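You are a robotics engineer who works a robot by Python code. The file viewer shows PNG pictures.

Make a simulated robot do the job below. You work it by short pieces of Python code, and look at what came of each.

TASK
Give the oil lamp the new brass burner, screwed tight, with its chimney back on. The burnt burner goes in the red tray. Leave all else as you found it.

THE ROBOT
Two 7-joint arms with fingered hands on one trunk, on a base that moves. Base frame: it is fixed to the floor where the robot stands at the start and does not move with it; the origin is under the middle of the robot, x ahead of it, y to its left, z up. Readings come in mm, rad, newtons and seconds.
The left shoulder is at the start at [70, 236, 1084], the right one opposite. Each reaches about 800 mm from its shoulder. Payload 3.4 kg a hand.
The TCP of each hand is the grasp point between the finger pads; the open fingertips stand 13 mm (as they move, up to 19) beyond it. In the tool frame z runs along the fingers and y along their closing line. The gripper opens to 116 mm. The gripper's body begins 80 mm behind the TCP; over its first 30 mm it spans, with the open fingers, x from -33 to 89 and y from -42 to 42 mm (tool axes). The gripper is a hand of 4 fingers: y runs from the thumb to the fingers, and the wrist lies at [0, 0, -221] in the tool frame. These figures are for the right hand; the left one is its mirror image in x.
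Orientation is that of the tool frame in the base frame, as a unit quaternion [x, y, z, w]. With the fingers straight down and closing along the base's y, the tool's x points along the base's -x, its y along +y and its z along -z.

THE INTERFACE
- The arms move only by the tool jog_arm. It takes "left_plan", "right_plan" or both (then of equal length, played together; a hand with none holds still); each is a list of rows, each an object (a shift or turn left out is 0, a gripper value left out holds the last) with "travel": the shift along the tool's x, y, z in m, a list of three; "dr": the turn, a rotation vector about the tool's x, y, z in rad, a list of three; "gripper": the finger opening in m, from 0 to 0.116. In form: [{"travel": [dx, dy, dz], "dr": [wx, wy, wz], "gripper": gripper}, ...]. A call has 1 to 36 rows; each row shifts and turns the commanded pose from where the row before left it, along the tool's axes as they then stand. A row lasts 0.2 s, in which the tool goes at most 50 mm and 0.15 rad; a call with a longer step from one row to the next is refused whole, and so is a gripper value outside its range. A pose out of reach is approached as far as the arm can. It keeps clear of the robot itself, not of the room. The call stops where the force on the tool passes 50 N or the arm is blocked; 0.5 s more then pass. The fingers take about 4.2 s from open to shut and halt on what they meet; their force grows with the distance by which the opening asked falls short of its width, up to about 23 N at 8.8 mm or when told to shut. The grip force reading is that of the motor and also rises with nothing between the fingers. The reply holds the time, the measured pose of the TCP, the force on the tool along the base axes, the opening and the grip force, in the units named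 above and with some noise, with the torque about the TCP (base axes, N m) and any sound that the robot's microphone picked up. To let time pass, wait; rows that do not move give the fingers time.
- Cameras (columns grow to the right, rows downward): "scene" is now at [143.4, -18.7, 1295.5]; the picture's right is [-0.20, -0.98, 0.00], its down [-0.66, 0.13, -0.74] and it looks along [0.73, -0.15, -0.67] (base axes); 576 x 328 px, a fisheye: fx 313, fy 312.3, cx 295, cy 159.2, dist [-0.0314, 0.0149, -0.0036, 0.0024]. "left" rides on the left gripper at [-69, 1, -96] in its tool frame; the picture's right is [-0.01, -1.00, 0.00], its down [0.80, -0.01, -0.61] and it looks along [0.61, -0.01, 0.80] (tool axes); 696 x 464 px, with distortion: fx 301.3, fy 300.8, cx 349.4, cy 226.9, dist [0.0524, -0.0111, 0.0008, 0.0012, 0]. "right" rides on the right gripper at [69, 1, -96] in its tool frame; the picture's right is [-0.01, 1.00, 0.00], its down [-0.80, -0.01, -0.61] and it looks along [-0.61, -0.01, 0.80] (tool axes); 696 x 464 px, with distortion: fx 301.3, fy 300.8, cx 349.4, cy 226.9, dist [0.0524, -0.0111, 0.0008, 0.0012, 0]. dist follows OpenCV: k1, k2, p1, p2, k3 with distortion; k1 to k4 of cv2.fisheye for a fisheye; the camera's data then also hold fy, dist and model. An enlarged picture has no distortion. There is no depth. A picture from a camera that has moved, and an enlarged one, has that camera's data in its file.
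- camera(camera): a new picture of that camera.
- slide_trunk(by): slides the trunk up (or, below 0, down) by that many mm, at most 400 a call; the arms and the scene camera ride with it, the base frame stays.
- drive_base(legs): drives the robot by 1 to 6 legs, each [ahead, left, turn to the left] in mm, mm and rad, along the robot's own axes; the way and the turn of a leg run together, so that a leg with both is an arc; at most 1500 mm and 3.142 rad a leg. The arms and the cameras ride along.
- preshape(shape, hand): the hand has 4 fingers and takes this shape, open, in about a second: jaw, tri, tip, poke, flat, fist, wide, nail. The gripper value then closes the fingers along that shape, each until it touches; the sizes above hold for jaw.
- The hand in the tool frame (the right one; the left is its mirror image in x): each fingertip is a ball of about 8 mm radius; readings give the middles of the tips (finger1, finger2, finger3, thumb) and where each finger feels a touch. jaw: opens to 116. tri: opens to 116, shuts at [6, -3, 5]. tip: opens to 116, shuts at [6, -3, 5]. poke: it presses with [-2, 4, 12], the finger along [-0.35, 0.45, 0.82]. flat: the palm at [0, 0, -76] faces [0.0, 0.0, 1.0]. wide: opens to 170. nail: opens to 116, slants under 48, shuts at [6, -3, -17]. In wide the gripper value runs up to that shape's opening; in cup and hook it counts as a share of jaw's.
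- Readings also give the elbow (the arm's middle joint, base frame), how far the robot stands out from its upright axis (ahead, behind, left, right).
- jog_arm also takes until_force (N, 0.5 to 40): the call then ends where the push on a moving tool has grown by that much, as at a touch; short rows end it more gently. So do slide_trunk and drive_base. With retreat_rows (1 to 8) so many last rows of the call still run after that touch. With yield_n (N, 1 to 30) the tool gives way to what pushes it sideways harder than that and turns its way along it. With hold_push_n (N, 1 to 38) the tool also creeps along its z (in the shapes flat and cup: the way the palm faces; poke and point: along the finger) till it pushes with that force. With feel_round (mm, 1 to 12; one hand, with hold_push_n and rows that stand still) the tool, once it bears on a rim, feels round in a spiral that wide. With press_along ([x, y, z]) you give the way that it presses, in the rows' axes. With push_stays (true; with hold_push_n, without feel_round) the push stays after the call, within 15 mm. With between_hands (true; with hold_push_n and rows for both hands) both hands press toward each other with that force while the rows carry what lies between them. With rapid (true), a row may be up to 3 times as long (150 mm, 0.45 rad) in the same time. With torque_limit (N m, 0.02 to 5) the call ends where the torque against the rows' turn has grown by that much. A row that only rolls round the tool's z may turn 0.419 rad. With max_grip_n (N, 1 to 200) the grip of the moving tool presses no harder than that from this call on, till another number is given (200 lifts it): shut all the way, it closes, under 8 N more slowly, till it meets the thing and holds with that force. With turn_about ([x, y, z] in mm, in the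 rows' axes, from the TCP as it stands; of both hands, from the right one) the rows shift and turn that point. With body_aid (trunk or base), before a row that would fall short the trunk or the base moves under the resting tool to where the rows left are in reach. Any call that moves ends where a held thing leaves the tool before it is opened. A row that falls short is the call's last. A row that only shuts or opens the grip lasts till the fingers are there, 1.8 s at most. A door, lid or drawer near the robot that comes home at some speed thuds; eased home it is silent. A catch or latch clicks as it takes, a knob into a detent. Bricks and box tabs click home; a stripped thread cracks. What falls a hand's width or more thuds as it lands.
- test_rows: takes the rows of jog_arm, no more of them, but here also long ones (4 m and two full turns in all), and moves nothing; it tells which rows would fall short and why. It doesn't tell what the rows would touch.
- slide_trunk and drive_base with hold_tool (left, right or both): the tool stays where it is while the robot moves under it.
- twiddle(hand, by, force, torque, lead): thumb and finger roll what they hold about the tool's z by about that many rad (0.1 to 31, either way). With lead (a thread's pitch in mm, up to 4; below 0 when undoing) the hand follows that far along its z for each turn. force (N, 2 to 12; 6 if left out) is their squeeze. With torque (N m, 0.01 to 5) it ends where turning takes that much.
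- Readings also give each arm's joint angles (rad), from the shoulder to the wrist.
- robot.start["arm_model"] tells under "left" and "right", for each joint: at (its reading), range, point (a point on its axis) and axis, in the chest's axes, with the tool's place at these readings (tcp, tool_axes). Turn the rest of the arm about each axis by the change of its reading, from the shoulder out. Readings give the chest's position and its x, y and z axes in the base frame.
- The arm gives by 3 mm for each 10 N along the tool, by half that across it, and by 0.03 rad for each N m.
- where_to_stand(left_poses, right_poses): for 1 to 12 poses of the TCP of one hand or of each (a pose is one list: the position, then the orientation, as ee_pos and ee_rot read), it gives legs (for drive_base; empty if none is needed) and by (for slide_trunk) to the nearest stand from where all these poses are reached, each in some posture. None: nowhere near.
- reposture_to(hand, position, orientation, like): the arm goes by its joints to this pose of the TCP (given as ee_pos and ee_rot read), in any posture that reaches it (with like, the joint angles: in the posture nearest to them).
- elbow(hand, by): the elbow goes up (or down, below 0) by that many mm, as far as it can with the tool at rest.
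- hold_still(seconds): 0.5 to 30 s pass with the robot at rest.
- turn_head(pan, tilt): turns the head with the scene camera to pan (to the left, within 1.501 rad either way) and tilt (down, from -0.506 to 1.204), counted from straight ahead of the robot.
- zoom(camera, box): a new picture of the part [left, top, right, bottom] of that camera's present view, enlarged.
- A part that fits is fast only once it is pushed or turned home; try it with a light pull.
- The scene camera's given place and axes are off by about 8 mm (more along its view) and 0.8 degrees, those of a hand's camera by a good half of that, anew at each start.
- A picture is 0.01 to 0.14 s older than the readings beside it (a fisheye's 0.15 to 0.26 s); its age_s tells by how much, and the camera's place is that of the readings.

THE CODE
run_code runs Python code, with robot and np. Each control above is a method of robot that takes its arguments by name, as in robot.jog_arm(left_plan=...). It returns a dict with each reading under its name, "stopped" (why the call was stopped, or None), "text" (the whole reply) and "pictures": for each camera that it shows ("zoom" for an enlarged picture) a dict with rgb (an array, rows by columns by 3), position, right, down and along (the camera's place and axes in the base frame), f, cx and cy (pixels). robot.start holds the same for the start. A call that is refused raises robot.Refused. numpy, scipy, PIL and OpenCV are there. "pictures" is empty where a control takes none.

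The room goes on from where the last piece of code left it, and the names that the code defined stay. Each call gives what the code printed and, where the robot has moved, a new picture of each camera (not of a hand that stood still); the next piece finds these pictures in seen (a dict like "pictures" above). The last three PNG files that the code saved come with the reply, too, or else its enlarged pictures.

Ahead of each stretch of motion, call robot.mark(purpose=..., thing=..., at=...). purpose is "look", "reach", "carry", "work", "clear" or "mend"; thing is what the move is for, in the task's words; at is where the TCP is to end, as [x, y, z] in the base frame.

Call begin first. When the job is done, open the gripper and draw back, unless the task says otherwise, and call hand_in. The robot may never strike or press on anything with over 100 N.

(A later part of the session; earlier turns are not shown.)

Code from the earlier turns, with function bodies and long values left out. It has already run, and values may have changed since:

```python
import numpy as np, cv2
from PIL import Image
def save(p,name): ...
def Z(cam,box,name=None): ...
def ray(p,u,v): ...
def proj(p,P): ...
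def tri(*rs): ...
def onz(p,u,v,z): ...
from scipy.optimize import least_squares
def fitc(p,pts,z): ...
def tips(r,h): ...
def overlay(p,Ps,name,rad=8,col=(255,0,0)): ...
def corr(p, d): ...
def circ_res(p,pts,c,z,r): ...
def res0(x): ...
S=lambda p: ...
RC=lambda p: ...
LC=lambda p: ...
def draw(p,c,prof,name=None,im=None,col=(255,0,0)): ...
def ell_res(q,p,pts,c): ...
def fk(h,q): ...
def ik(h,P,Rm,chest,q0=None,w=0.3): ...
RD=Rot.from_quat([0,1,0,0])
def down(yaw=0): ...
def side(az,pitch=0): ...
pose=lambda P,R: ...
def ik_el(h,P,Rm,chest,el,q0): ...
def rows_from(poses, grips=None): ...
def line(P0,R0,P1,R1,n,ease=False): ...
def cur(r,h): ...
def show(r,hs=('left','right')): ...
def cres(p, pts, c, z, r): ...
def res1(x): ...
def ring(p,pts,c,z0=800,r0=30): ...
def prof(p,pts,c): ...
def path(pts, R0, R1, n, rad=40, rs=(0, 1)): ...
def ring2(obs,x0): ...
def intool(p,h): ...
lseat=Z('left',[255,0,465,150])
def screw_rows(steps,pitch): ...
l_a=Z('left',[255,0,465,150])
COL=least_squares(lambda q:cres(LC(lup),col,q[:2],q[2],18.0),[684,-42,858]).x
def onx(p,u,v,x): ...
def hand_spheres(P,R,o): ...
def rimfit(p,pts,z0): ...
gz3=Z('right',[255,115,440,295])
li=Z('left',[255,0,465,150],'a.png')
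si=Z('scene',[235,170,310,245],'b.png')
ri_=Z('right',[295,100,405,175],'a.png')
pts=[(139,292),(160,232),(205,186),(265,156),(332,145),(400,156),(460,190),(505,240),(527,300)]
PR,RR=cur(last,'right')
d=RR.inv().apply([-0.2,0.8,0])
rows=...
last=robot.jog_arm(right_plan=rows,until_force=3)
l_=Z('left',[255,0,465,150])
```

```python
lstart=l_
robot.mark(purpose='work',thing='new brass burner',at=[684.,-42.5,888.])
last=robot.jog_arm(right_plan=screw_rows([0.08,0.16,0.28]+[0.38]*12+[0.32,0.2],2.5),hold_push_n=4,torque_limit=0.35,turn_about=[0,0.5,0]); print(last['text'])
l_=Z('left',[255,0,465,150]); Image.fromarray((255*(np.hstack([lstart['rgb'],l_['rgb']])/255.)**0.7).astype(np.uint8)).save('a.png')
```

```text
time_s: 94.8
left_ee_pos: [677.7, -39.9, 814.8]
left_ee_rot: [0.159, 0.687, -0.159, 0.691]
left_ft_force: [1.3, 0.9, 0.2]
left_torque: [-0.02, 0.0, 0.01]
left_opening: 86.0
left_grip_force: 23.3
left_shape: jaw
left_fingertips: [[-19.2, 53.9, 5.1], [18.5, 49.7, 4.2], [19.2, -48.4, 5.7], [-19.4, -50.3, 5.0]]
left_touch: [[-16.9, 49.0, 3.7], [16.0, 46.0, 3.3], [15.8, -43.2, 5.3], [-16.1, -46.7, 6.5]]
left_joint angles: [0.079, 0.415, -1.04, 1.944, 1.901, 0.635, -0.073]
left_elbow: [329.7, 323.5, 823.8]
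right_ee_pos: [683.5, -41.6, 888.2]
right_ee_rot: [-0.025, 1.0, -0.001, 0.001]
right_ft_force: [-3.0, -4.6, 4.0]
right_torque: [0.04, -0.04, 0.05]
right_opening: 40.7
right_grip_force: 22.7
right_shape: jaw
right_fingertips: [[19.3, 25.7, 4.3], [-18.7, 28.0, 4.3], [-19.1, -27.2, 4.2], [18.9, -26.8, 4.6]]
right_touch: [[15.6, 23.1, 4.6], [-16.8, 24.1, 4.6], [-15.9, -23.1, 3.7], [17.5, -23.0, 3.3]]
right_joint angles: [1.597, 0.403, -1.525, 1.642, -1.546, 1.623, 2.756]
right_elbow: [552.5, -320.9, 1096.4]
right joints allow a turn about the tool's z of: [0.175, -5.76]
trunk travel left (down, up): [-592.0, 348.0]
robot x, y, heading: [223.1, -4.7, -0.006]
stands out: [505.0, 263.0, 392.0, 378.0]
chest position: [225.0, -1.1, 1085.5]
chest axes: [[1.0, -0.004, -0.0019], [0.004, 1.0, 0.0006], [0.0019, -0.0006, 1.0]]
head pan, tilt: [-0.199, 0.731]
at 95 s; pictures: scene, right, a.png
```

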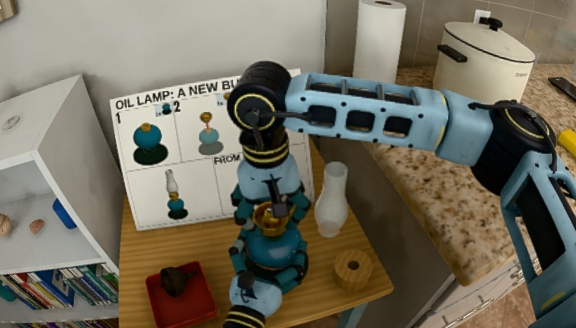

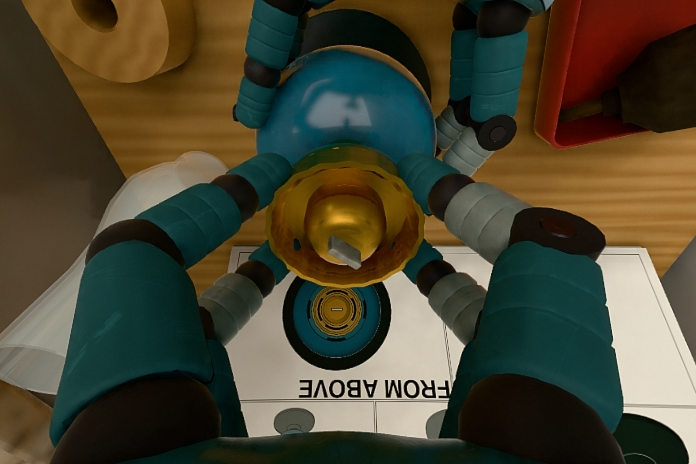

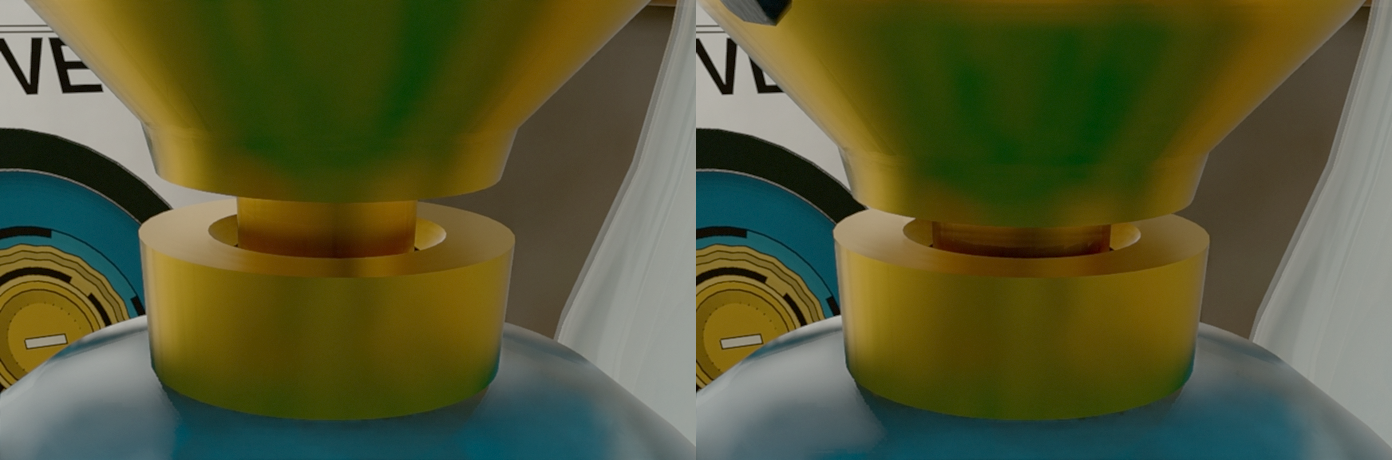

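```python
robot.mark(purpose='work',thing='new brass burner',at=[684.,-42.5,886.])
back=[-0.16,-0.36]+[-0.41]*11+[-0.36,-0.21]
PR,RR=cur(last,'right'); d=RR.inv().apply([-0.2,-0.5,1.5])/1000
rows=[{'gripper':0.064}]+[{'dr':[0,0,a]} for a in back]+[{'gripper':0.030},{}]
rows[1]['travel']=[float(v) for v in d]; rows[1]['dr']=[0,0,-0.145]
last=robot.jog_arm(right_plan=rows); show(last,['right']); print(last['right_fingertips'])
if not last['stopped']:
    last=robot.jog_arm(right_plan=screw_rows([0.18,0.32]+[0.38]*12+[0.32,0.2],2.5),hold_push_n=3,torque_limit=0.35); print(last['text'])
l2_=Z('left',[255,0,465,150]); Image.fromarray((255*(np.hstack([l_['rgb'],l2_['rgb']])/255.)**0.7).astype(np.uint8)).save('a.png')
```

```text
stopped: None t 100.9
right pos [682.8, -40.5, 888.1] rot [0.318, 0.948, -0.001, 0.001] F [-0.1, -0.9, 0.1] T [0.0, -0.04, 0.02] open 40.9 grip 23.2 q [1.564, 0.398, -1.485, 1.641, -1.576, 1.655, -2.826]
[[19.2, 27.1, 4.0], [-18.8, 27.0, 3.7], [-18.6, -28.3, 3.7], [18.9, -26.8, 4.6]]
time_s: 104.8
left_ee_pos: [677.7, -39.9, 814.8]
left_ee_rot: [0.158, 0.687, -0.158, 0.691]
left_ft_force: [0.9, 1.1, 0.2]
left_torque: [0.0, 0.01, 0.0]
left_opening: 86.0
left_grip_force: 22.8
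left_shape: jaw
left_fingertips: [[-19.0, 52.5, 4.7], [18.5, 49.7, 4.2], [19.2, -48.4, 5.7], [-19.4, -50.3, 5.0]]
left_touch: [[-16.5, 48.9, 3.5], [16.4, 45.3, 3.0], [15.9, -44.0, 4.8], [-17.1, -46.8, 5.9]]
left_joint angles: [0.077, 0.415, -1.04, 1.946, 1.901, 0.635, -0.075]
left_elbow: [329.7, 323.5, 823.8]
right_ee_pos: [683.3, -41.7, 886.3]
right_ee_rot: [-0.026, 1.0, 0.0, 0.0]
right_ft_force: [-1.1, -2.5, 0.6]
right_torque: [0.05, -0.03, 0.04]
right_opening: 40.9
right_grip_force: 22.8
right_shape: jaw
right_fingertips: [[19.2, 27.1, 4.0], [-18.8, 27.0, 3.7], [-18.6, -28.3, 3.7], [18.9, -25.9, 2.8]]
right_touch: [[15.4, 22.7, 3.6], [-15.0, 24.6, 3.5], [-15.1, -25.3, 3.8], [16.6, -23.1, 4.2]]
right_joint angles: [1.511, 0.393, -1.431, 1.639, -1.618, 1.691, 2.752]
right_elbow: [555.2, -314.4, 1073.9]
right joints allow a turn about the tool's z of: [0.175, -5.76]
trunk travel left (down, up): [-592.0, 348.0]
robot x, y, heading: [223.1, -4.7, -0.006]
stands out: [506.0, 263.0, 392.0, 378.0]
chest position: [226.3, -1.5, 1084.8]
chest axes: [[1.0, -0.0041, -0.0022], [0.0041, 1.0, 0.0005], [0.0022, -0.0005, 1.0]]
head pan, tilt: [-0.199, 0.731]
at 105 s; pictures: scene, a.png
```

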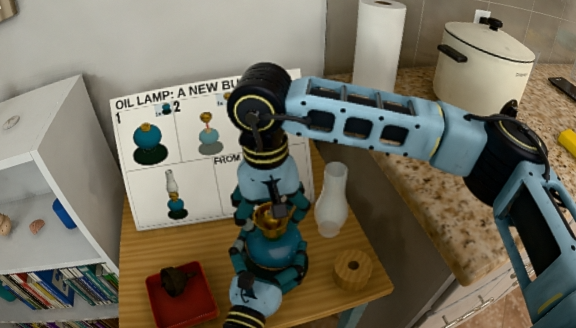

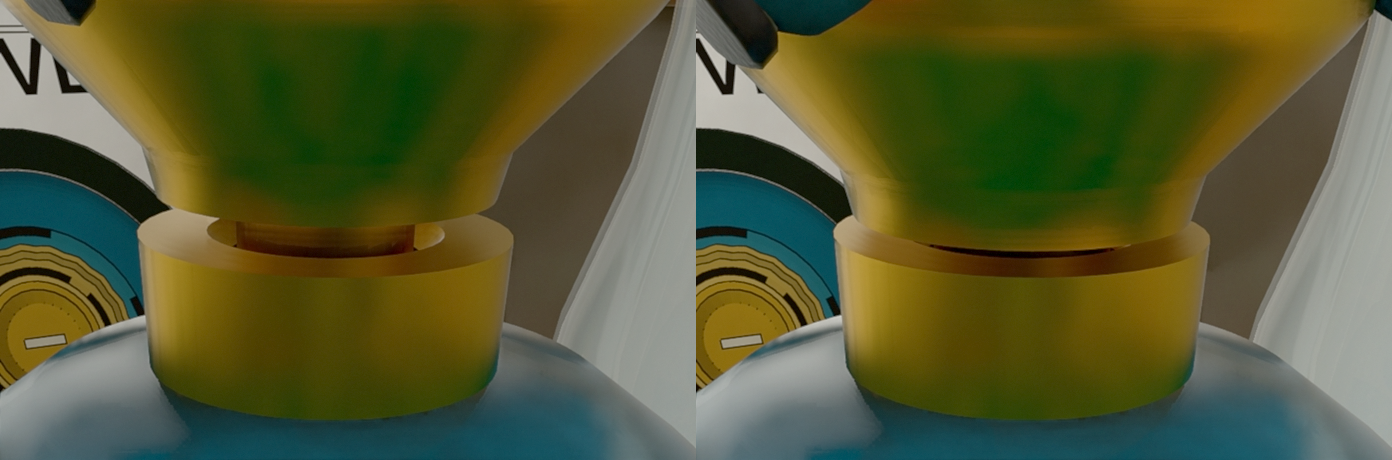

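```python
robot.mark(purpose='work',thing='new brass burner',at=[684.,-42.,884.])
rows=[{'gripper':0.064}]+[{'dr':[0,0,a]} for a in back]+[{'gripper':0.030},{}]
last=robot.jog_arm(right_plan=rows); show(last,['right']); print(last['right_fingertips'])
g0=Z('right',[255,115,440,295]); R3=cur(last,'right')[1]
if not last['stopped']:
    last=robot.jog_arm(right_plan=screw_rows([0.18,0.32]+[0.38]*7+[0.3,0.22,0.16]+[0.1]*17,2.5),hold_push_n=3,torque_limit=0.45); print(last['text'])
l3_=Z('left',[255,0,465,150]); Image.fromarray((255*(np.hstack([lseat['rgb'],l3_['rgb']])/255.)**0.7).astype(np.uint8)).save('a.png')
g1=Z('right',[255,115,440,295]); Image.fromarray(np.hstack([g0['rgb'],g1['rgb']]).astype(np.uint8)).save('b.png')
```

```text
stopped: None t 110.9
right pos [683.0, -40.6, 885.8] rot [0.311, 0.95, 0.001, 0.003] F [-2.0, 0.3, -0.1] T [0.02, -0.05, -0.03] open 38.3 grip 22.1 q [1.541, 0.4, -1.468, 1.649, -1.599, 1.662, -2.838]
[[19.1, 26.6, 4.5], [-19.3, 27.9, 5.0], [-19.3, -28.1, 5.5], [18.3, -26.0, 3.8]]
time_s: 115.8
left_ee_pos: [677.6, -39.7, 814.8]
left_ee_rot: [0.164, 0.687, -0.164, 0.689]
left_ft_force: [0.7, 2.3, 1.0]
left_torque: [-0.03, -0.03, -0.39]
left_opening: 86.0
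left_grip_force: 22.7
left_shape: jaw
left_fingertips: [[-19.0, 53.6, 5.1], [18.5, 49.7, 4.2], [19.2, -48.4, 5.7], [-19.4, -50.3, 5.0]]
left_touch: [[-16.8, 49.7, 3.6], [15.9, 45.7, 3.1], [15.5, -43.9, 5.2], [-17.3, -46.7, 6.2]]
left_joint angles: [0.08, 0.424, -1.04, 1.95, 1.906, 0.623, -0.07]
left_elbow: [328.3, 326.1, 828.7]
right_ee_pos: [683.5, -41.4, 884.6]
right_ee_rot: [-0.515, 0.857, 0.002, 0.001]
right_ft_force: [-0.3, -2.3, 1.1]
right_torque: [0.06, 0.01, 0.03]
right_opening: 39.3
right_grip_force: 23.3
right_shape: jaw
right_fingertips: [[19.1, 26.6, 4.5], [-19.1, 27.0, 3.8], [-19.3, -28.1, 5.5], [18.3, -26.0, 3.8]]
right_touch: [[16.2, 22.0, 5.2], [-15.4, 23.4, 5.3], [-16.1, -23.2, 5.0], [15.9, -21.9, 4.8]]
right_joint angles: [1.48, 0.4, -1.398, 1.649, -1.644, 1.707, 1.721]
right_elbow: [552.9, -317.3, 1066.7]
right joints allow a turn about the tool's z of: [1.222, -4.712]
trunk travel left (down, up): [-592.0, 348.0]
robot x, y, heading: [223.1, -4.7, -0.006]
stands out: [529.0, 263.0, 395.0, 381.0]
chest position: [226.6, -0.9, 1084.8]
chest axes: [[1.0, -0.004, -0.0025], [0.004, 1.0, 0.0], [0.0025, -0.0001, 1.0]]
head pan, tilt: [-0.199, 0.731]
stopped in row 21 (right hand): the torque grew by the amount asked; the commanded pose is now the measured one
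at 116 s; pictures: scene, right, left, a.png, b.png
```

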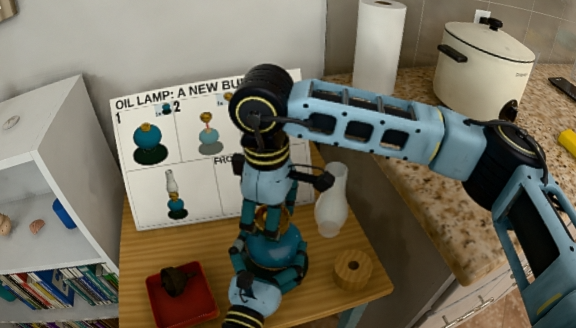

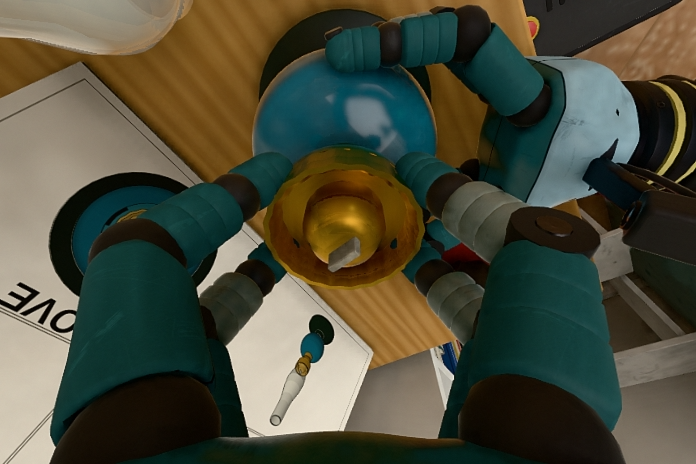

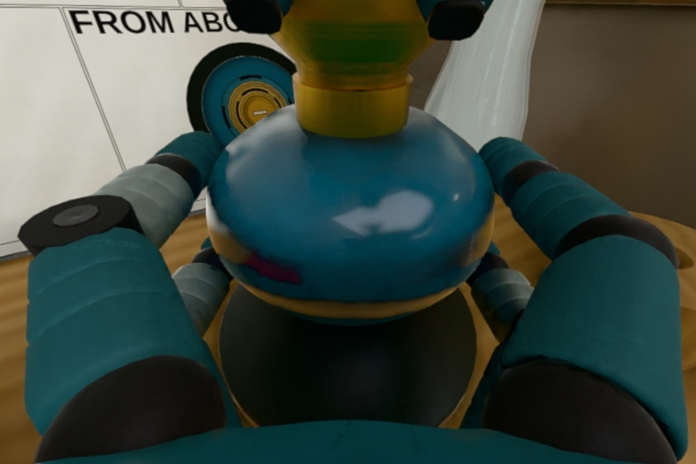

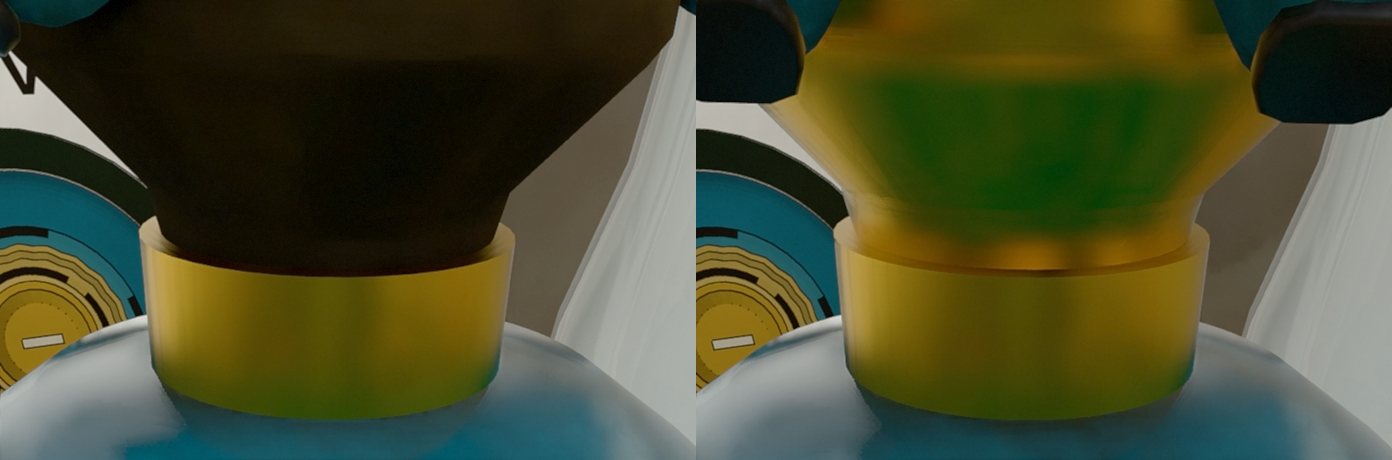

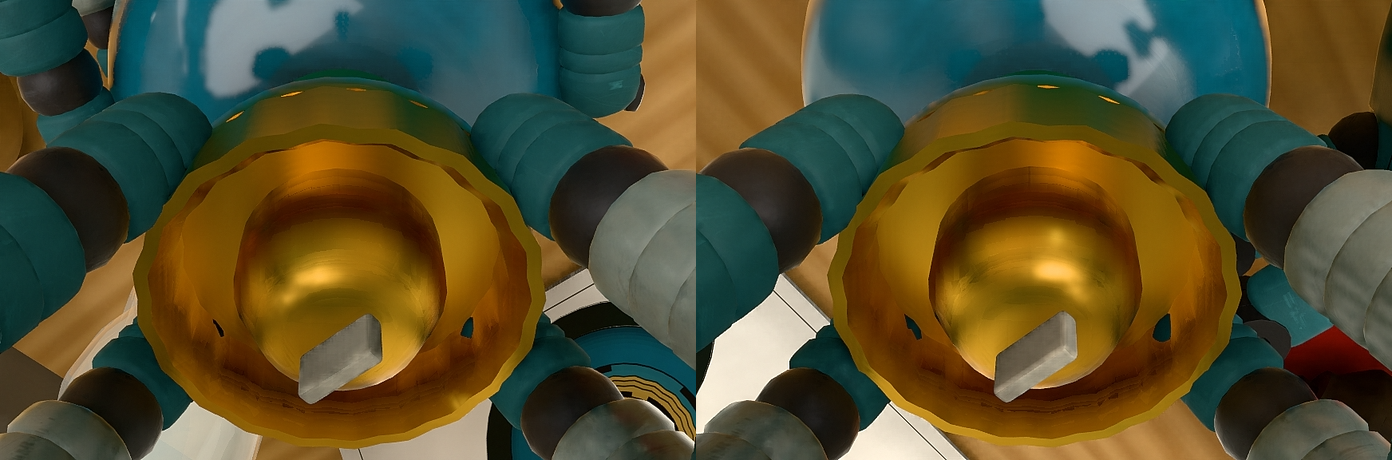

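```python
R4=cur(last,'right')[1]
robot.mark(purpose='work',thing='new brass burner',at=[683.5,-41.5,884.5])
last=robot.jog_arm(right_plan=screw_rows([0.025]*12,2.5),torque_limit=0.65); print(last['text'])
print('turned',(R4.inv()*cur(last,'right')[1]).as_rotvec())
l4_=Z('left',[255,0,465,150]); Image.fromarray((255*(np.hstack([l3_['rgb'],l4_['rgb']])/255.)**0.7).astype(np.uint8)).save('a.png')
g2=Z('right',[255,115,440,295]); Image.fromarray(np.hstack([g1['rgb'],g2['rgb']]).astype(np.uint8)).save('b.png')
```

```text
time_s: 117.1
left_ee_pos: [677.6, -39.6, 814.8]
left_ee_rot: [0.165, 0.687, -0.165, 0.689]
left_ft_force: [0.6, 1.4, -0.1]
left_torque: [0.01, -0.03, -0.1]
left_opening: 86.0
left_grip_force: 23.1
left_shape: jaw
left_fingertips: [[-18.5, 53.3, 4.9], [18.5, 49.7, 4.2], [19.2, -48.4, 5.7], [-19.4, -50.3, 5.0]]
left_touch: [[-17.2, 49.9, 3.6], [16.1, 45.3, 3.3], [15.9, -44.1, 5.1], [-16.9, -47.6, 5.6]]
left_joint angles: [0.082, 0.429, -1.04, 1.951, 1.908, 0.618, -0.07]
left_elbow: [328.3, 326.1, 828.7]
right_ee_pos: [683.5, -41.5, 884.7]
right_ee_rot: [-0.507, 0.862, 0.004, 0.002]
right_ft_force: [-0.3, -1.4, 0.2]
right_torque: [0.08, 0.02, 0.33]
right_opening: 39.4
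right_grip_force: 23.0
right_shape: jaw
right_fingertips: [[19.1, 26.6, 4.5], [-19.1, 27.0, 3.8], [-19.3, -28.1, 5.5], [18.3, -26.0, 3.8]]
right_touch: [[16.1, 22.5, 5.6], [-15.9, 23.0, 5.5], [-15.9, -23.8, 4.8], [16.1, -21.6, 5.0]]
right_joint angles: [1.478, 0.401, -1.398, 1.653, -1.646, 1.705, 1.744]
right_elbow: [554.0, -318.7, 1067.4]
right joints allow a turn about the tool's z of: [1.222, -4.712]
trunk travel left (down, up): [-592.0, 348.0]
robot x, y, heading: [223.1, -4.7, -0.006]
stands out: [528.0, 263.0, 396.0, 381.0]
chest position: [226.8, -1.2, 1084.8]
chest axes: [[1.0, -0.0041, -0.0026], [0.0041, 1.0, 0.0002], [0.0026, -0.0002, 1.0]]
head pan, tilt: [-0.199, 0.731]
stopped in row 4 (right hand): the torque grew by the amount asked; the commanded pose is now the measured one
turned [-0.   -0.    0.02]
at 117 s; pictures: scene, a.png, b.png
```

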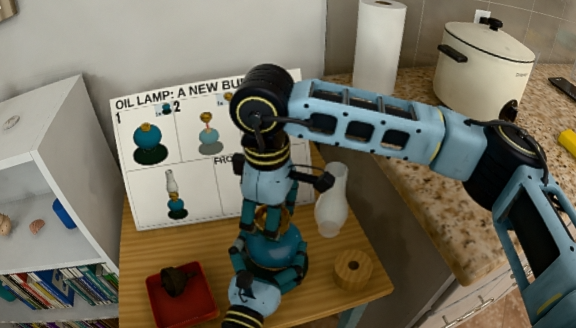

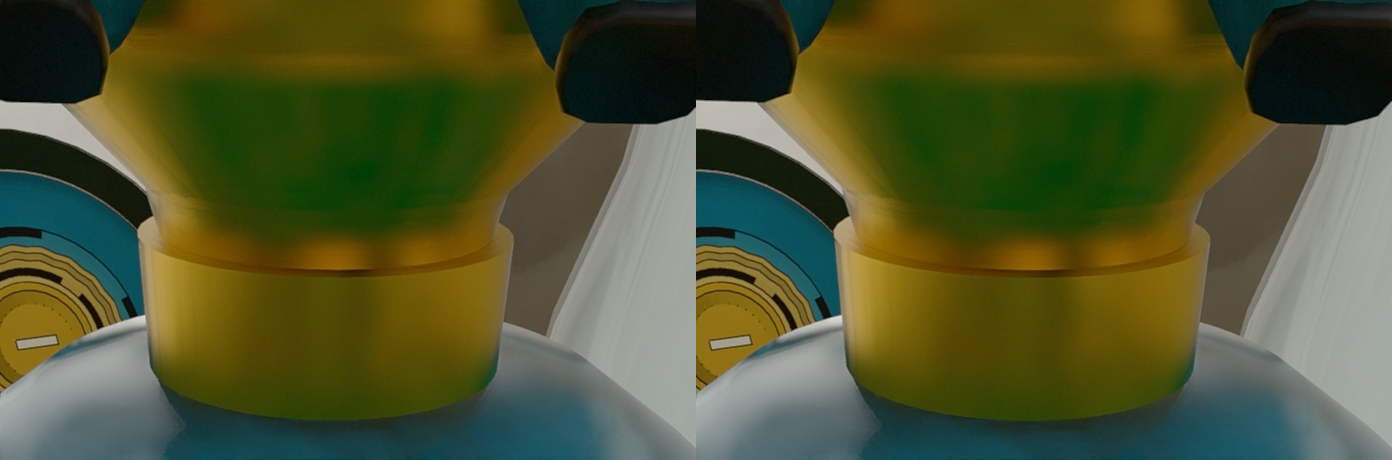

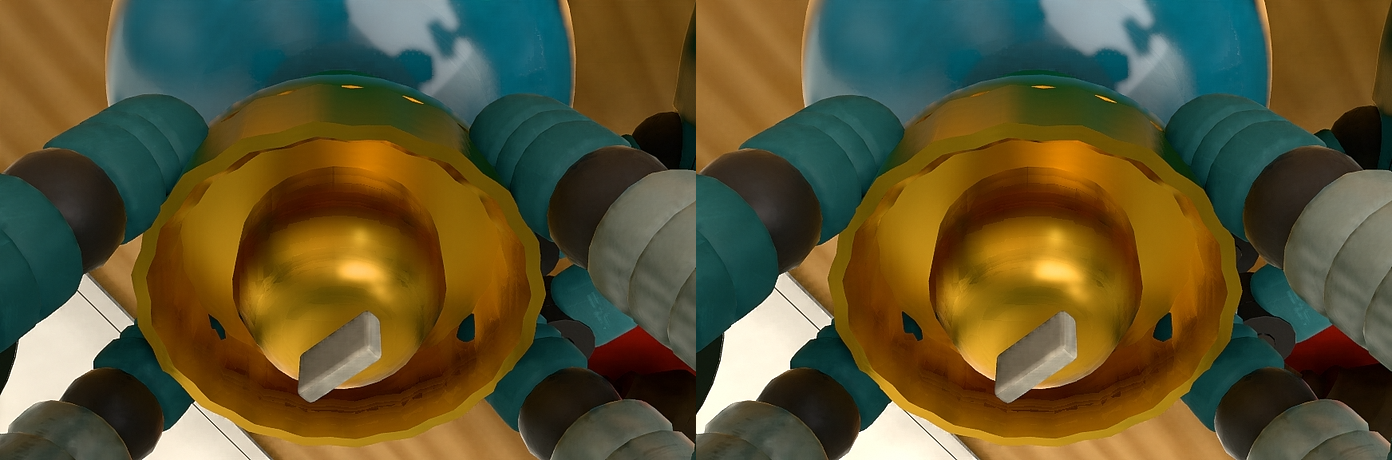

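```python
PR,RR=cur(last,'right'); Bax=PR.copy(); yaw=(RR*RD.inv()).as_rotvec()[2]; RC_=down(yaw); print(yaw)
robot.mark(purpose='clear',thing='new brass burner',at=[float(v) for v in PR+[0,0,55]])
last=robot.jog_arm(right_plan=[{'gripper':0.062}]); show(last,['right'])
Cg2=np.array([748.,-165.5,877])
rp=path([PR,PR+[0,0,62],[748,-165.5,947],Cg2],RR,RC_,15,rad=[22,22])
robot.mark(purpose='reach',thing='chimney',at=[float(v) for v in Cg2])
last=robot.jog_arm(right_plan=rows_from(rp)); show(last)
cz=Z('right',[255,60,435,360],'a.png'); sz=Z('scene',[225,120,385,280],'b.png')
```

```text
1.0633393686076535
stopped: None t 118.8
right pos [683.7, -41.0, 884.5] rot [-0.5, 0.866, 0.002, 0.002] F [-0.1, 0.7, 0.0] T [0.04, 0.0, 0.02] open 61.9 grip 0.3 q [1.478, 0.398, -1.398, 1.649, -1.646, 1.707, 1.758]
stopped: None t 122.5
left pos [677.6, -39.7, 814.8] rot [0.164, 0.686, -0.164, 0.689] F [0.7, 1.9, 0.0] T [-0.03, -0.05, -0.15] open 86.0 grip 23.0 q [0.082, 0.429, -1.04, 1.955, 1.911, 0.62, -0.073]
right pos [746.6, -167.4, 876.0] rot [-0.501, 0.865, -0.002, 0.002] F [-0.3, 0.2, 0.5] T [0.02, 0.0, -0.02] open 61.9 grip 0.1 q [1.504, 0.649, -1.436, 1.532, -1.634, 1.658, 1.395]
at 122 s; pictures: scene, right, a.png, b.png
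```

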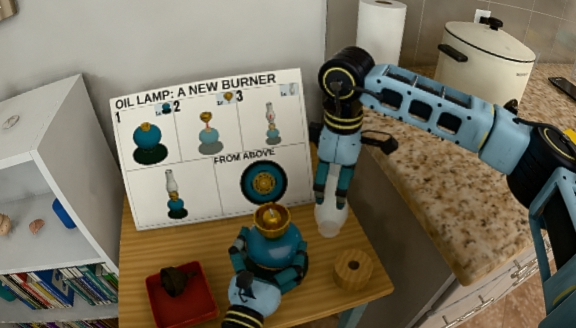

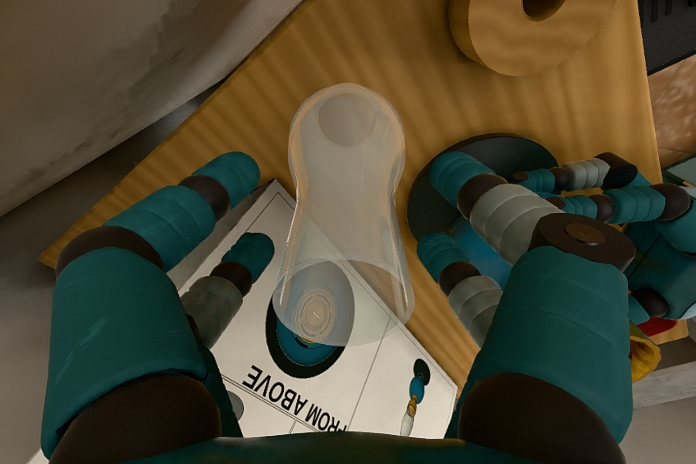

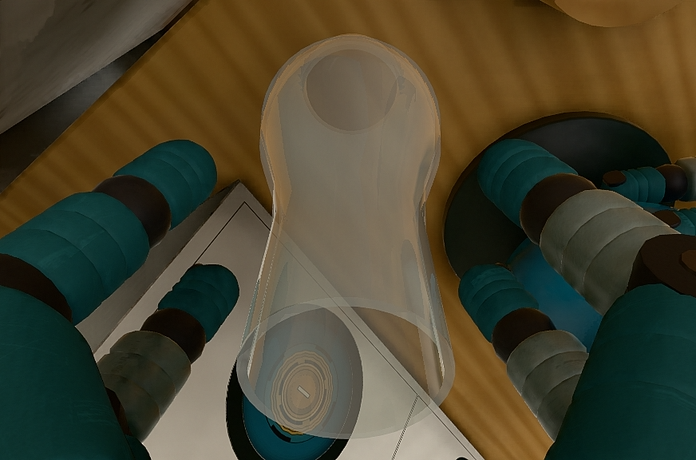

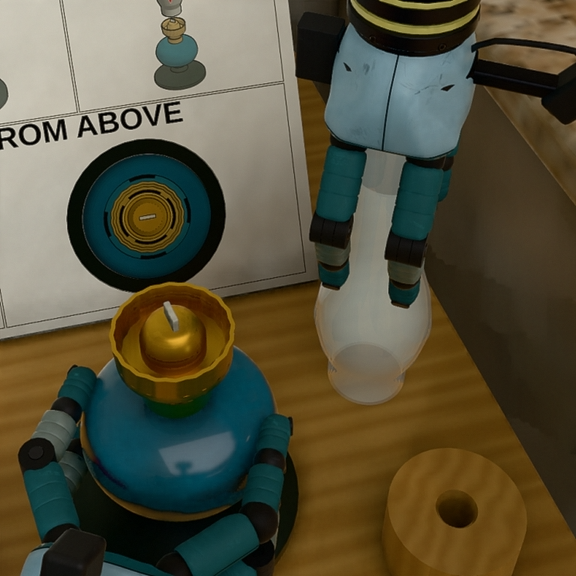

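```python
top0=[(237,370),(255,332),(295,310),(345,304),(398,313),(437,337),(455,372),(440,408),(398,432),(345,439),(293,430),(252,404)]
bot0=[(306,90),(318,118),(351,131),(384,118),(396,90),(383,61),(351,48),(319,61)]
ct=least_squares(lambda q:cres(intool(cz,'right'),top0,q[:2],q[2],20.8),[0,0,-34]).x
cb=least_squares(lambda q:cres(intool(cz,'right'),bot0,q[:2],ct[2]+170,q[2]),[0,0,23]).x
print(ct,cb)
d=np.clip(ct[:2]-[-0.5,0.15],-3,3)
robot.mark(purpose='reach',thing='chimney',at=[float(v) for v in Cg2])
last=robot.jog_arm(right_plan=[{'travel':[float(d[0])/1000,float(d[1])/1000,0],'gripper':0.056},{'gripper':0.010},{},{},{}],max_grip_n=16); print(last['text'])
cz2=Z('right',[255,60,435,360],'a.png')
```

```text
[ -4.38   0.34 -37.71] [-2.91  0.06 20.8 ]
time_s: 124.8
left_ee_pos: [677.6, -39.7, 814.8]
left_ee_rot: [0.164, 0.686, -0.164, 0.689]
left_ft_force: [0.1, 1.3, 0.2]
left_mean force: [-0.01, 1.03, 0.21]
left_torque: [-0.01, -0.06, -0.15]
left_opening: 86.0
left_grip_force: 23.4
left_shape: jaw
left_fingertips: [[-18.5, 53.3, 4.9], [18.5, 49.7, 4.2], [19.2, -48.4, 5.7], [-19.4, -50.3, 5.0]]
left_touch: [[-16.7, 50.5, 3.5], [15.8, 46.1, 2.8], [15.9, -44.4, 5.1], [-17.1, -47.0, 5.4]]
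left_joint angles: [0.082, 0.429, -1.04, 1.955, 1.911, 0.62, -0.073]
left_elbow: [329.7, 328.0, 825.5]
right_ee_pos: [748.2, -164.7, 875.9]
right_ee_rot: [-0.501, 0.865, -0.002, 0.002]
right_ft_force: [-0.2, 0.1, -0.1]
right_mean force: [0.13, 0.13, -0.31]
right_torque: [0.02, 0.01, -0.02]
right_opening: 22.6
right_grip_force: 11.4
right_shape: jaw
right_fingertips: [[18.9, 17.2, 4.4], [-18.9, 18.2, 3.9], [-18.9, -16.9, 3.9], [19.0, -16.7, 3.0]]
right_touch: [[15.2, 13.0, 4.3], [-15.4, 13.3, 4.0], [-15.8, -13.8, 3.9], [15.0, -13.1, 4.0]]
right_joint angles: [1.504, 0.637, -1.436, 1.52, -1.635, 1.658, 1.395]
right_elbow: [528.2, -377.5, 1070.2]
right joints allow a turn about the tool's z of: [1.571, -4.363]
trunk travel left (down, up): [-592.0, 348.0]
robot x, y, heading: [223.1, -4.7, -0.006]
stands out: [589.0, 263.0, 396.0, 445.0]
chest position: [225.9, 0.1, 1084.3]
chest axes: [[1.0, -0.0041, -0.0028], [0.0041, 1.0, 0.0003], [0.0028, -0.0003, 1.0]]
head pan, tilt: [-0.199, 0.731]
at 125 s; pictures: scene, right, a.png
```

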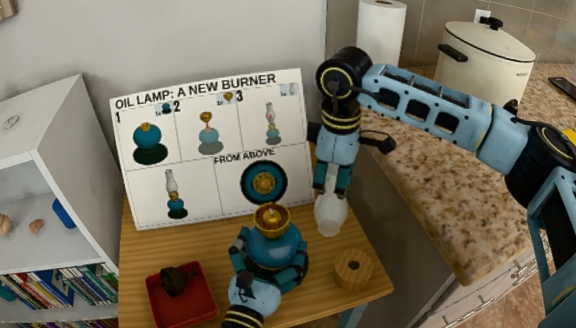

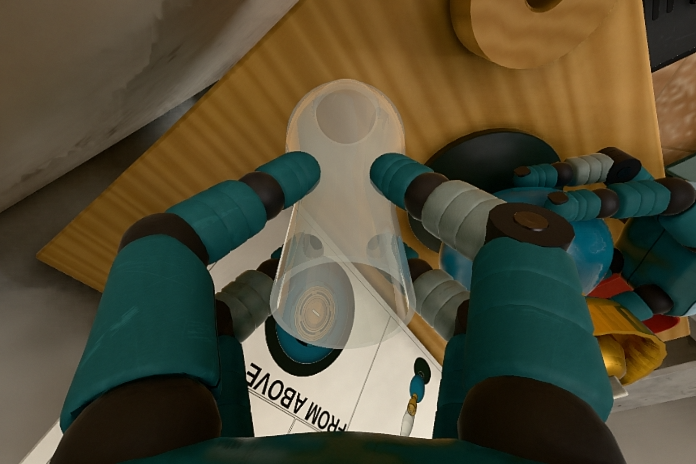

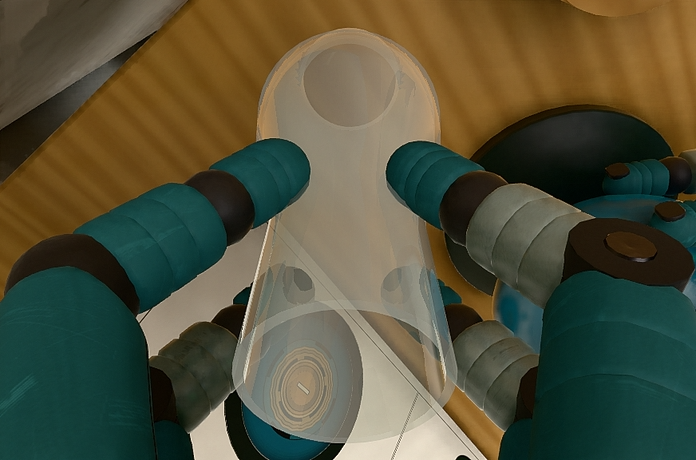

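```python
PR,RR=cur(last,'right'); oc=np.array([683.6,-41.5,1037.]); RC_=down(1.05)
rp=path([PR,[PR[0],PR[1],1058],[oc[0],oc[1],1058],oc],RR,RC_,17,rad=[55,21])
rows=rows_from(rp); t=robot.test_rows(right_plan=rows)['text']; print(t)
if t.startswith('every'):
    robot.mark(purpose='carry',thing='chimney',at=[683.6,-41.5,1014.])
    last=robot.jog_arm(right_plan=rows); show(last)
    cz3=Z('right',[255,60,435,360],'a.png'); cz4=Z('right',[290,60,405,170],'b.png'); sz=Z('scene',[232,165,312,245],'c.png')
```

```text
every row is in reach
right fingertips at the last pose, as now bent (base frame): [[658.0, -49.0, 1034.0], [677.0, -16.0, 1034.0], [707.0, -33.0, 1034.0], [688.0, -66.0, 1035.0]]
stopped: None t 128.9
left pos [677.6, -39.6, 814.8] rot [0.164, 0.686, -0.164, 0.69] F [0.9, -0.1, -0.4] T [0.01, -0.01, -0.13] open 86.0 grip 22.7 q [0.082, 0.428, -1.04, 1.948, 1.904, 0.618, -0.066]
right pos [681.9, -40.3, 1039.0] rot [-0.501, 0.866, 0.002, -0.001] F [-0.2, 0.3, -0.6] T [0.0, 0.0, 0.02] open 23.2 grip 16.0 q [1.979, 0.34, -1.548, 1.463, -1.199, 1.765, 1.682]
at 129 s; pictures: scene, right, a.png, b.png, c.png
```

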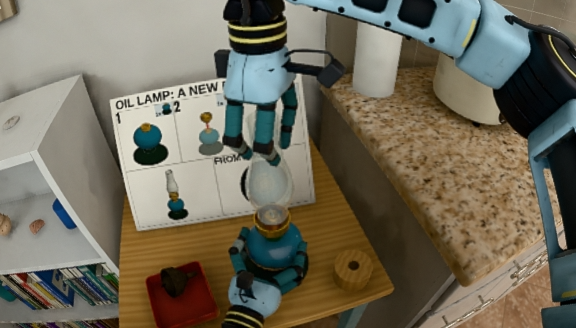

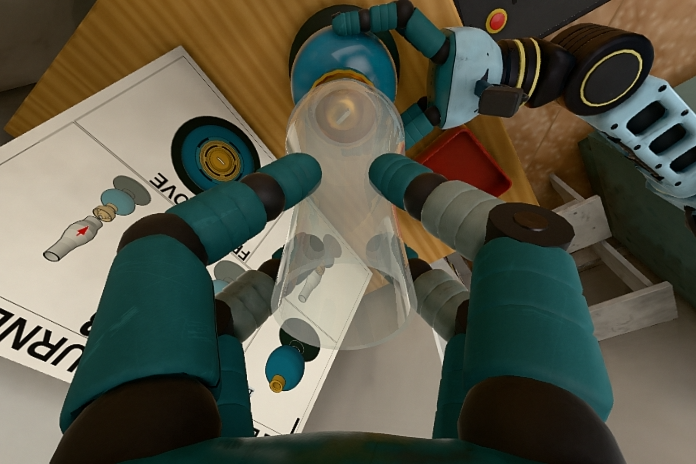

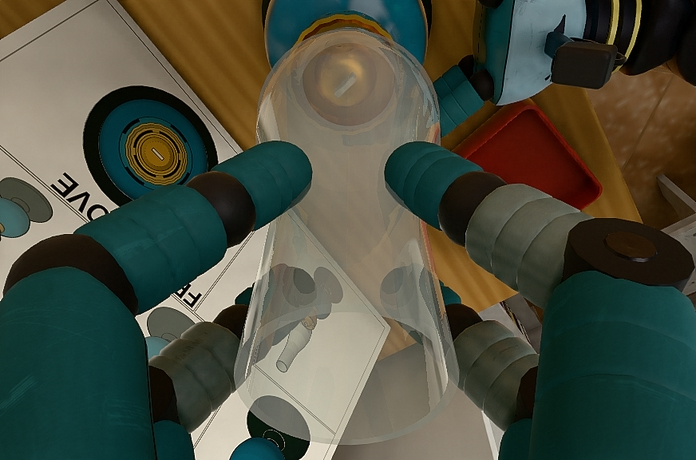

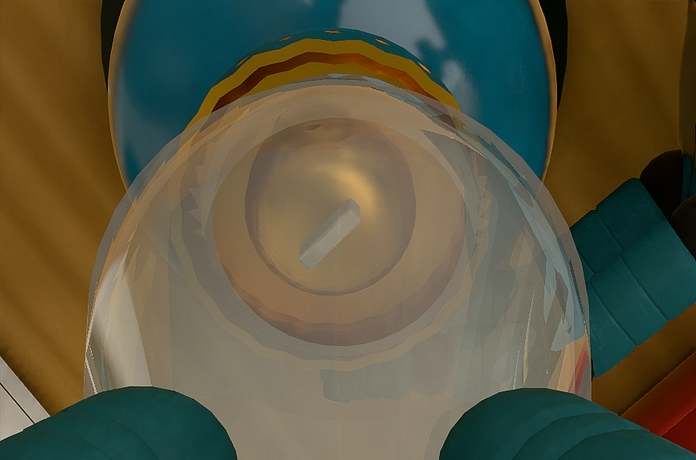

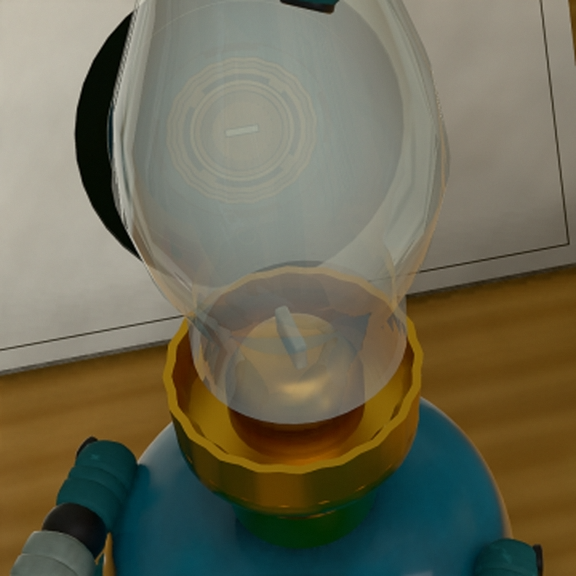

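```python
bR=[(213,232),(232,172),(280,132),(338,118),(400,133),(447,175),(465,232),(448,290),(402,331),(340,347),(278,332),(230,290)]
rR=[(168,205),(190,128),(240,66),(330,39),(420,66),(470,130),(492,210),(470,285),(420,346),(335,371),(245,350),(188,285)]
rS_=[(163,377),(178,328),(225,285),(290,266),(355,276),(408,320),(423,365),(408,418),(365,456),(295,474),(225,462),(178,422)]
bS=[(191,345),(205,385),(245,414),(300,424),(355,410),(393,378),(407,338),(300,261),(250,272)]
fz=lambda p,pts,z:least_squares(lambda q:cres(p,pts,q[:2],z,q[2]),[684,-41,25]).x
a=fz(RC(cz4),rR,892); b=fz(S(sz),rS_,892); print(a,b)
for z in (903,905,907,909):
    a2=fz(RC(cz4),bR,z); b2=fz(S(sz),bS,z); print(z,'right',a2[:2]-a[:2],a2[2].round(1),'scene',b2[:2]-b[:2],b2[2].round(1))
```

```text
[682.3  -42.97  29.76] [682.93 -41.5   29.58]
903 right [-1.28  1.27] 21.2 scene [-1.47 -1.64] 23.6
905 right [-1.6   0.74] 21.0 scene [-3.09 -1.51] 23.5
907 right [-1.92  0.22] 20.8 scene [-4.71 -1.37] 23.4
909 right [-2.23 -0.3 ] 20.6 scene [-6.33 -1.24] 23.3
at 129 s; pictures: none, as the robot has not moved
```

```python
PR,RR=cur(last,'right'); d=RR.inv().apply([2.0,0.5,0])
robot.mark(purpose='carry',thing='chimney',at=[684.,-40.5,1014.])
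rows=[{'travel':[float(d[0])/2000,float(d[1])/2000,z_]} for z_ in (0.002,0.004)]+[{'travel':[0,0,z_]} for z_ in [0.004,0.003,0.002,0.002]+[0.0015]*9]
last=robot.jog_arm(right_plan=rows,until_force=5); print(last['text'])
cz5=Z('right',[255,60,435,360],'a.png'); sz2=Z('scene',[232,165,312,245],'c.png')
```

```text
time_s: 132.6
left_ee_pos: [677.6, -39.6, 814.8]
left_ee_rot: [0.166, 0.686, -0.166, 0.689]
left_ft_force: [0.3, -1.0, -0.4]
left_torque: [-0.02, -0.04, -0.04]
left_opening: 86.0
left_grip_force: 23.2
left_shape: jaw
left_fingertips: [[-18.5, 53.3, 4.9], [18.5, 49.7, 4.2], [19.2, -48.4, 5.7], [-19.4, -50.3, 5.0]]
left_touch: [[-17.2, 48.5, 3.8], [15.7, 46.6, 3.7], [15.8, -43.7, 4.7], [-17.1, -46.5, 5.5]]
left_joint angles: [0.082, 0.428, -1.04, 1.95, 1.904, 0.616, -0.066]
left_elbow: [330.4, 325.7, 829.7]
right_ee_pos: [685.2, -40.9, 1013.2]
right_ee_rot: [-0.501, 0.866, 0.002, -0.001]
right_ft_force: [0.7, -0.1, 0.0]
right_torque: [0.01, 0.0, 0.01]
right_opening: 23.0
right_grip_force: 16.1
right_shape: jaw
right_fingertips: [[18.9, 17.2, 4.4], [-19.7, 17.1, 2.3], [-18.9, -16.9, 3.9], [18.9, -16.4, 2.6]]
right_touch: [[14.8, 13.3, 3.9], [-14.4, 13.4, 3.7], [-15.6, -13.3, 3.9], [14.3, -13.1, 2.5]]
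right_joint angles: [1.937, 0.353, -1.573, 1.499, -1.232, 1.717, 1.691]
right_elbow: [540.8, -305.0, 1180.0]
right joints allow a turn about the tool's z of: [1.396, -4.712]
trunk travel left (down, up): [-593.0, 347.0]
robot x, y, heading: [223.1, -4.7, -0.006]
stands out: [526.0, 263.0, 396.0, 364.0]
chest position: [225.2, -0.5, 1087.2]
chest axes: [[1.0, -0.0041, -0.0025], [0.0041, 1.0, 0.0001], [0.0025, -0.0001, 1.0]]
head pan, tilt: [-0.199, 0.731]
stopped in row 15 (right hand): the force on the tool changed by as much as was asked; the commanded pose now lies on the row's line, as far along as the tool got
at 133 s; pictures: scene, right, left, a.png, c.png
```

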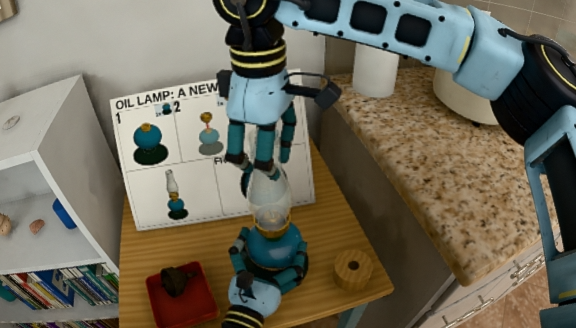

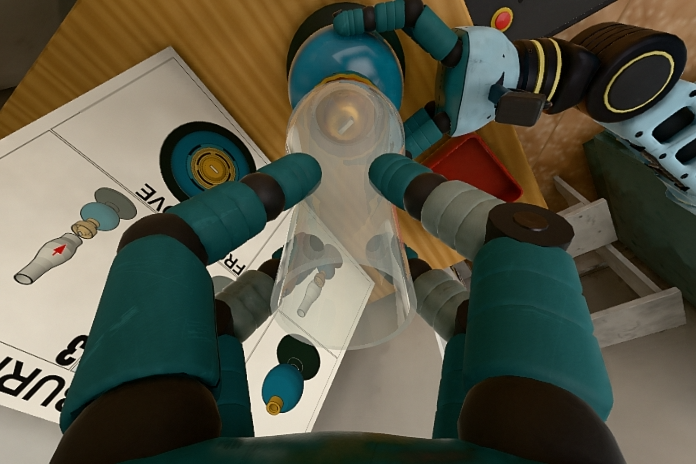

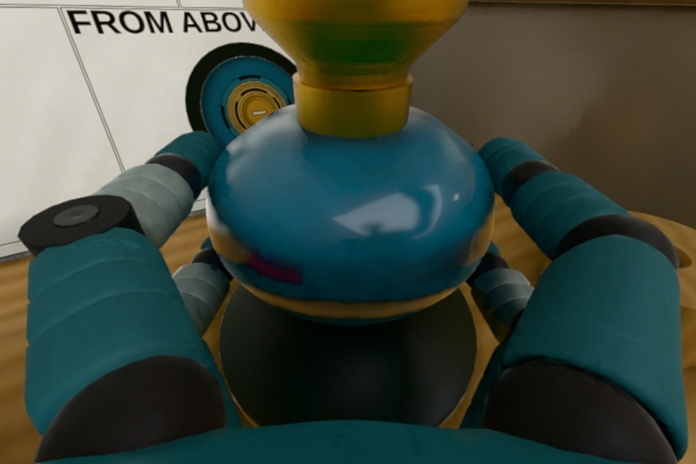

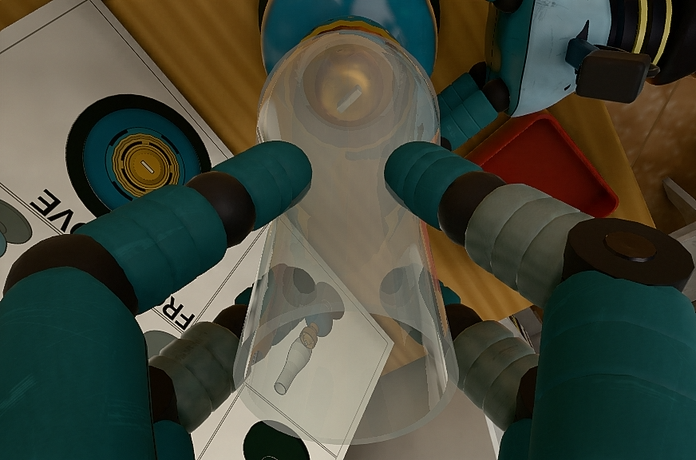

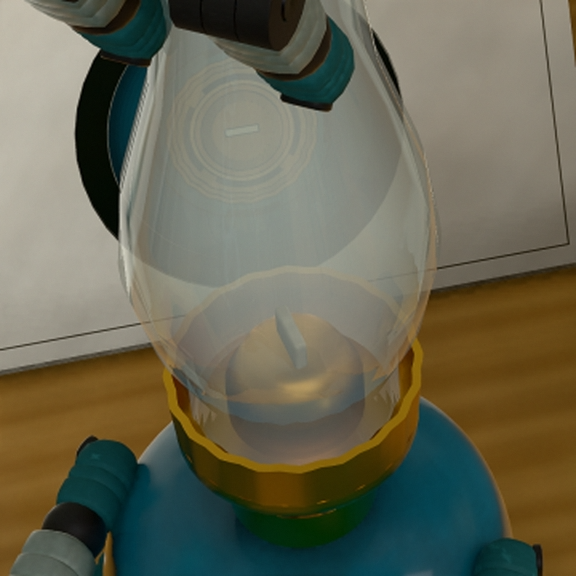

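```python
robot.mark(purpose='work',thing='chimney',at=[684.5,-41.,1012.])
last=robot.jog_arm(right_plan=[{}]*6,hold_push_n=12); print('\n'.join(l for l in last['text'].split('\n') if not l.startswith('left')))
cz6=Z('right',[255,60,435,360]); sz3=Z('scene',[232,165,312,245])
Image.fromarray(np.hstack([cz5['rgb'],cz6['rgb']]).astype(np.uint8)).save('a.png'); Image.fromarray(np.hstack([sz2['rgb'],sz3['rgb']]).astype(np.uint8)).save('b.png')
```

```text
time_s: 134.5
right_ee_pos: [684.0, -40.8, 1012.3]
right_ee_rot: [-0.501, 0.866, 0.002, 0.0]
right_ft_force: [-0.3, -2.1, 10.7]
right_mean force: [-0.8, -1.18, 8.59]
right_torque: [0.01, 0.01, -0.01]
right_opening: 24.0
right_grip_force: 16.0
right_shape: jaw
right_fingertips: [[18.9, 17.2, 4.4], [-19.2, 16.4, 3.1], [-19.7, -17.6, 3.4], [18.9, -16.4, 2.6]]
right_touch: [[15.0, 12.9, 4.1], [-15.1, 12.8, 3.3], [-15.1, -13.1, 3.6], [15.3, -13.6, 3.5]]
right_joint angles: [1.934, 0.354, -1.573, 1.503, -1.236, 1.714, 1.691]
right_elbow: [540.5, -306.3, 1179.7]
right joints allow a turn about the tool's z of: [1.396, -4.712]
trunk travel left (down, up): [-593.0, 347.0]
robot x, y, heading: [223.1, -4.7, -0.006]
stands out: [525.0, 263.0, 395.0, 365.0]
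chest position: [225.1, -0.4, 1086.4]
chest axes: [[1.0, -0.0041, -0.0016], [0.0041, 1.0, 0.0002], [0.0016, -0.0002, 1.0]]
head pan, tilt: [-0.199, 0.731]
at 134 s; pictures: scene, a.png, b.png
```

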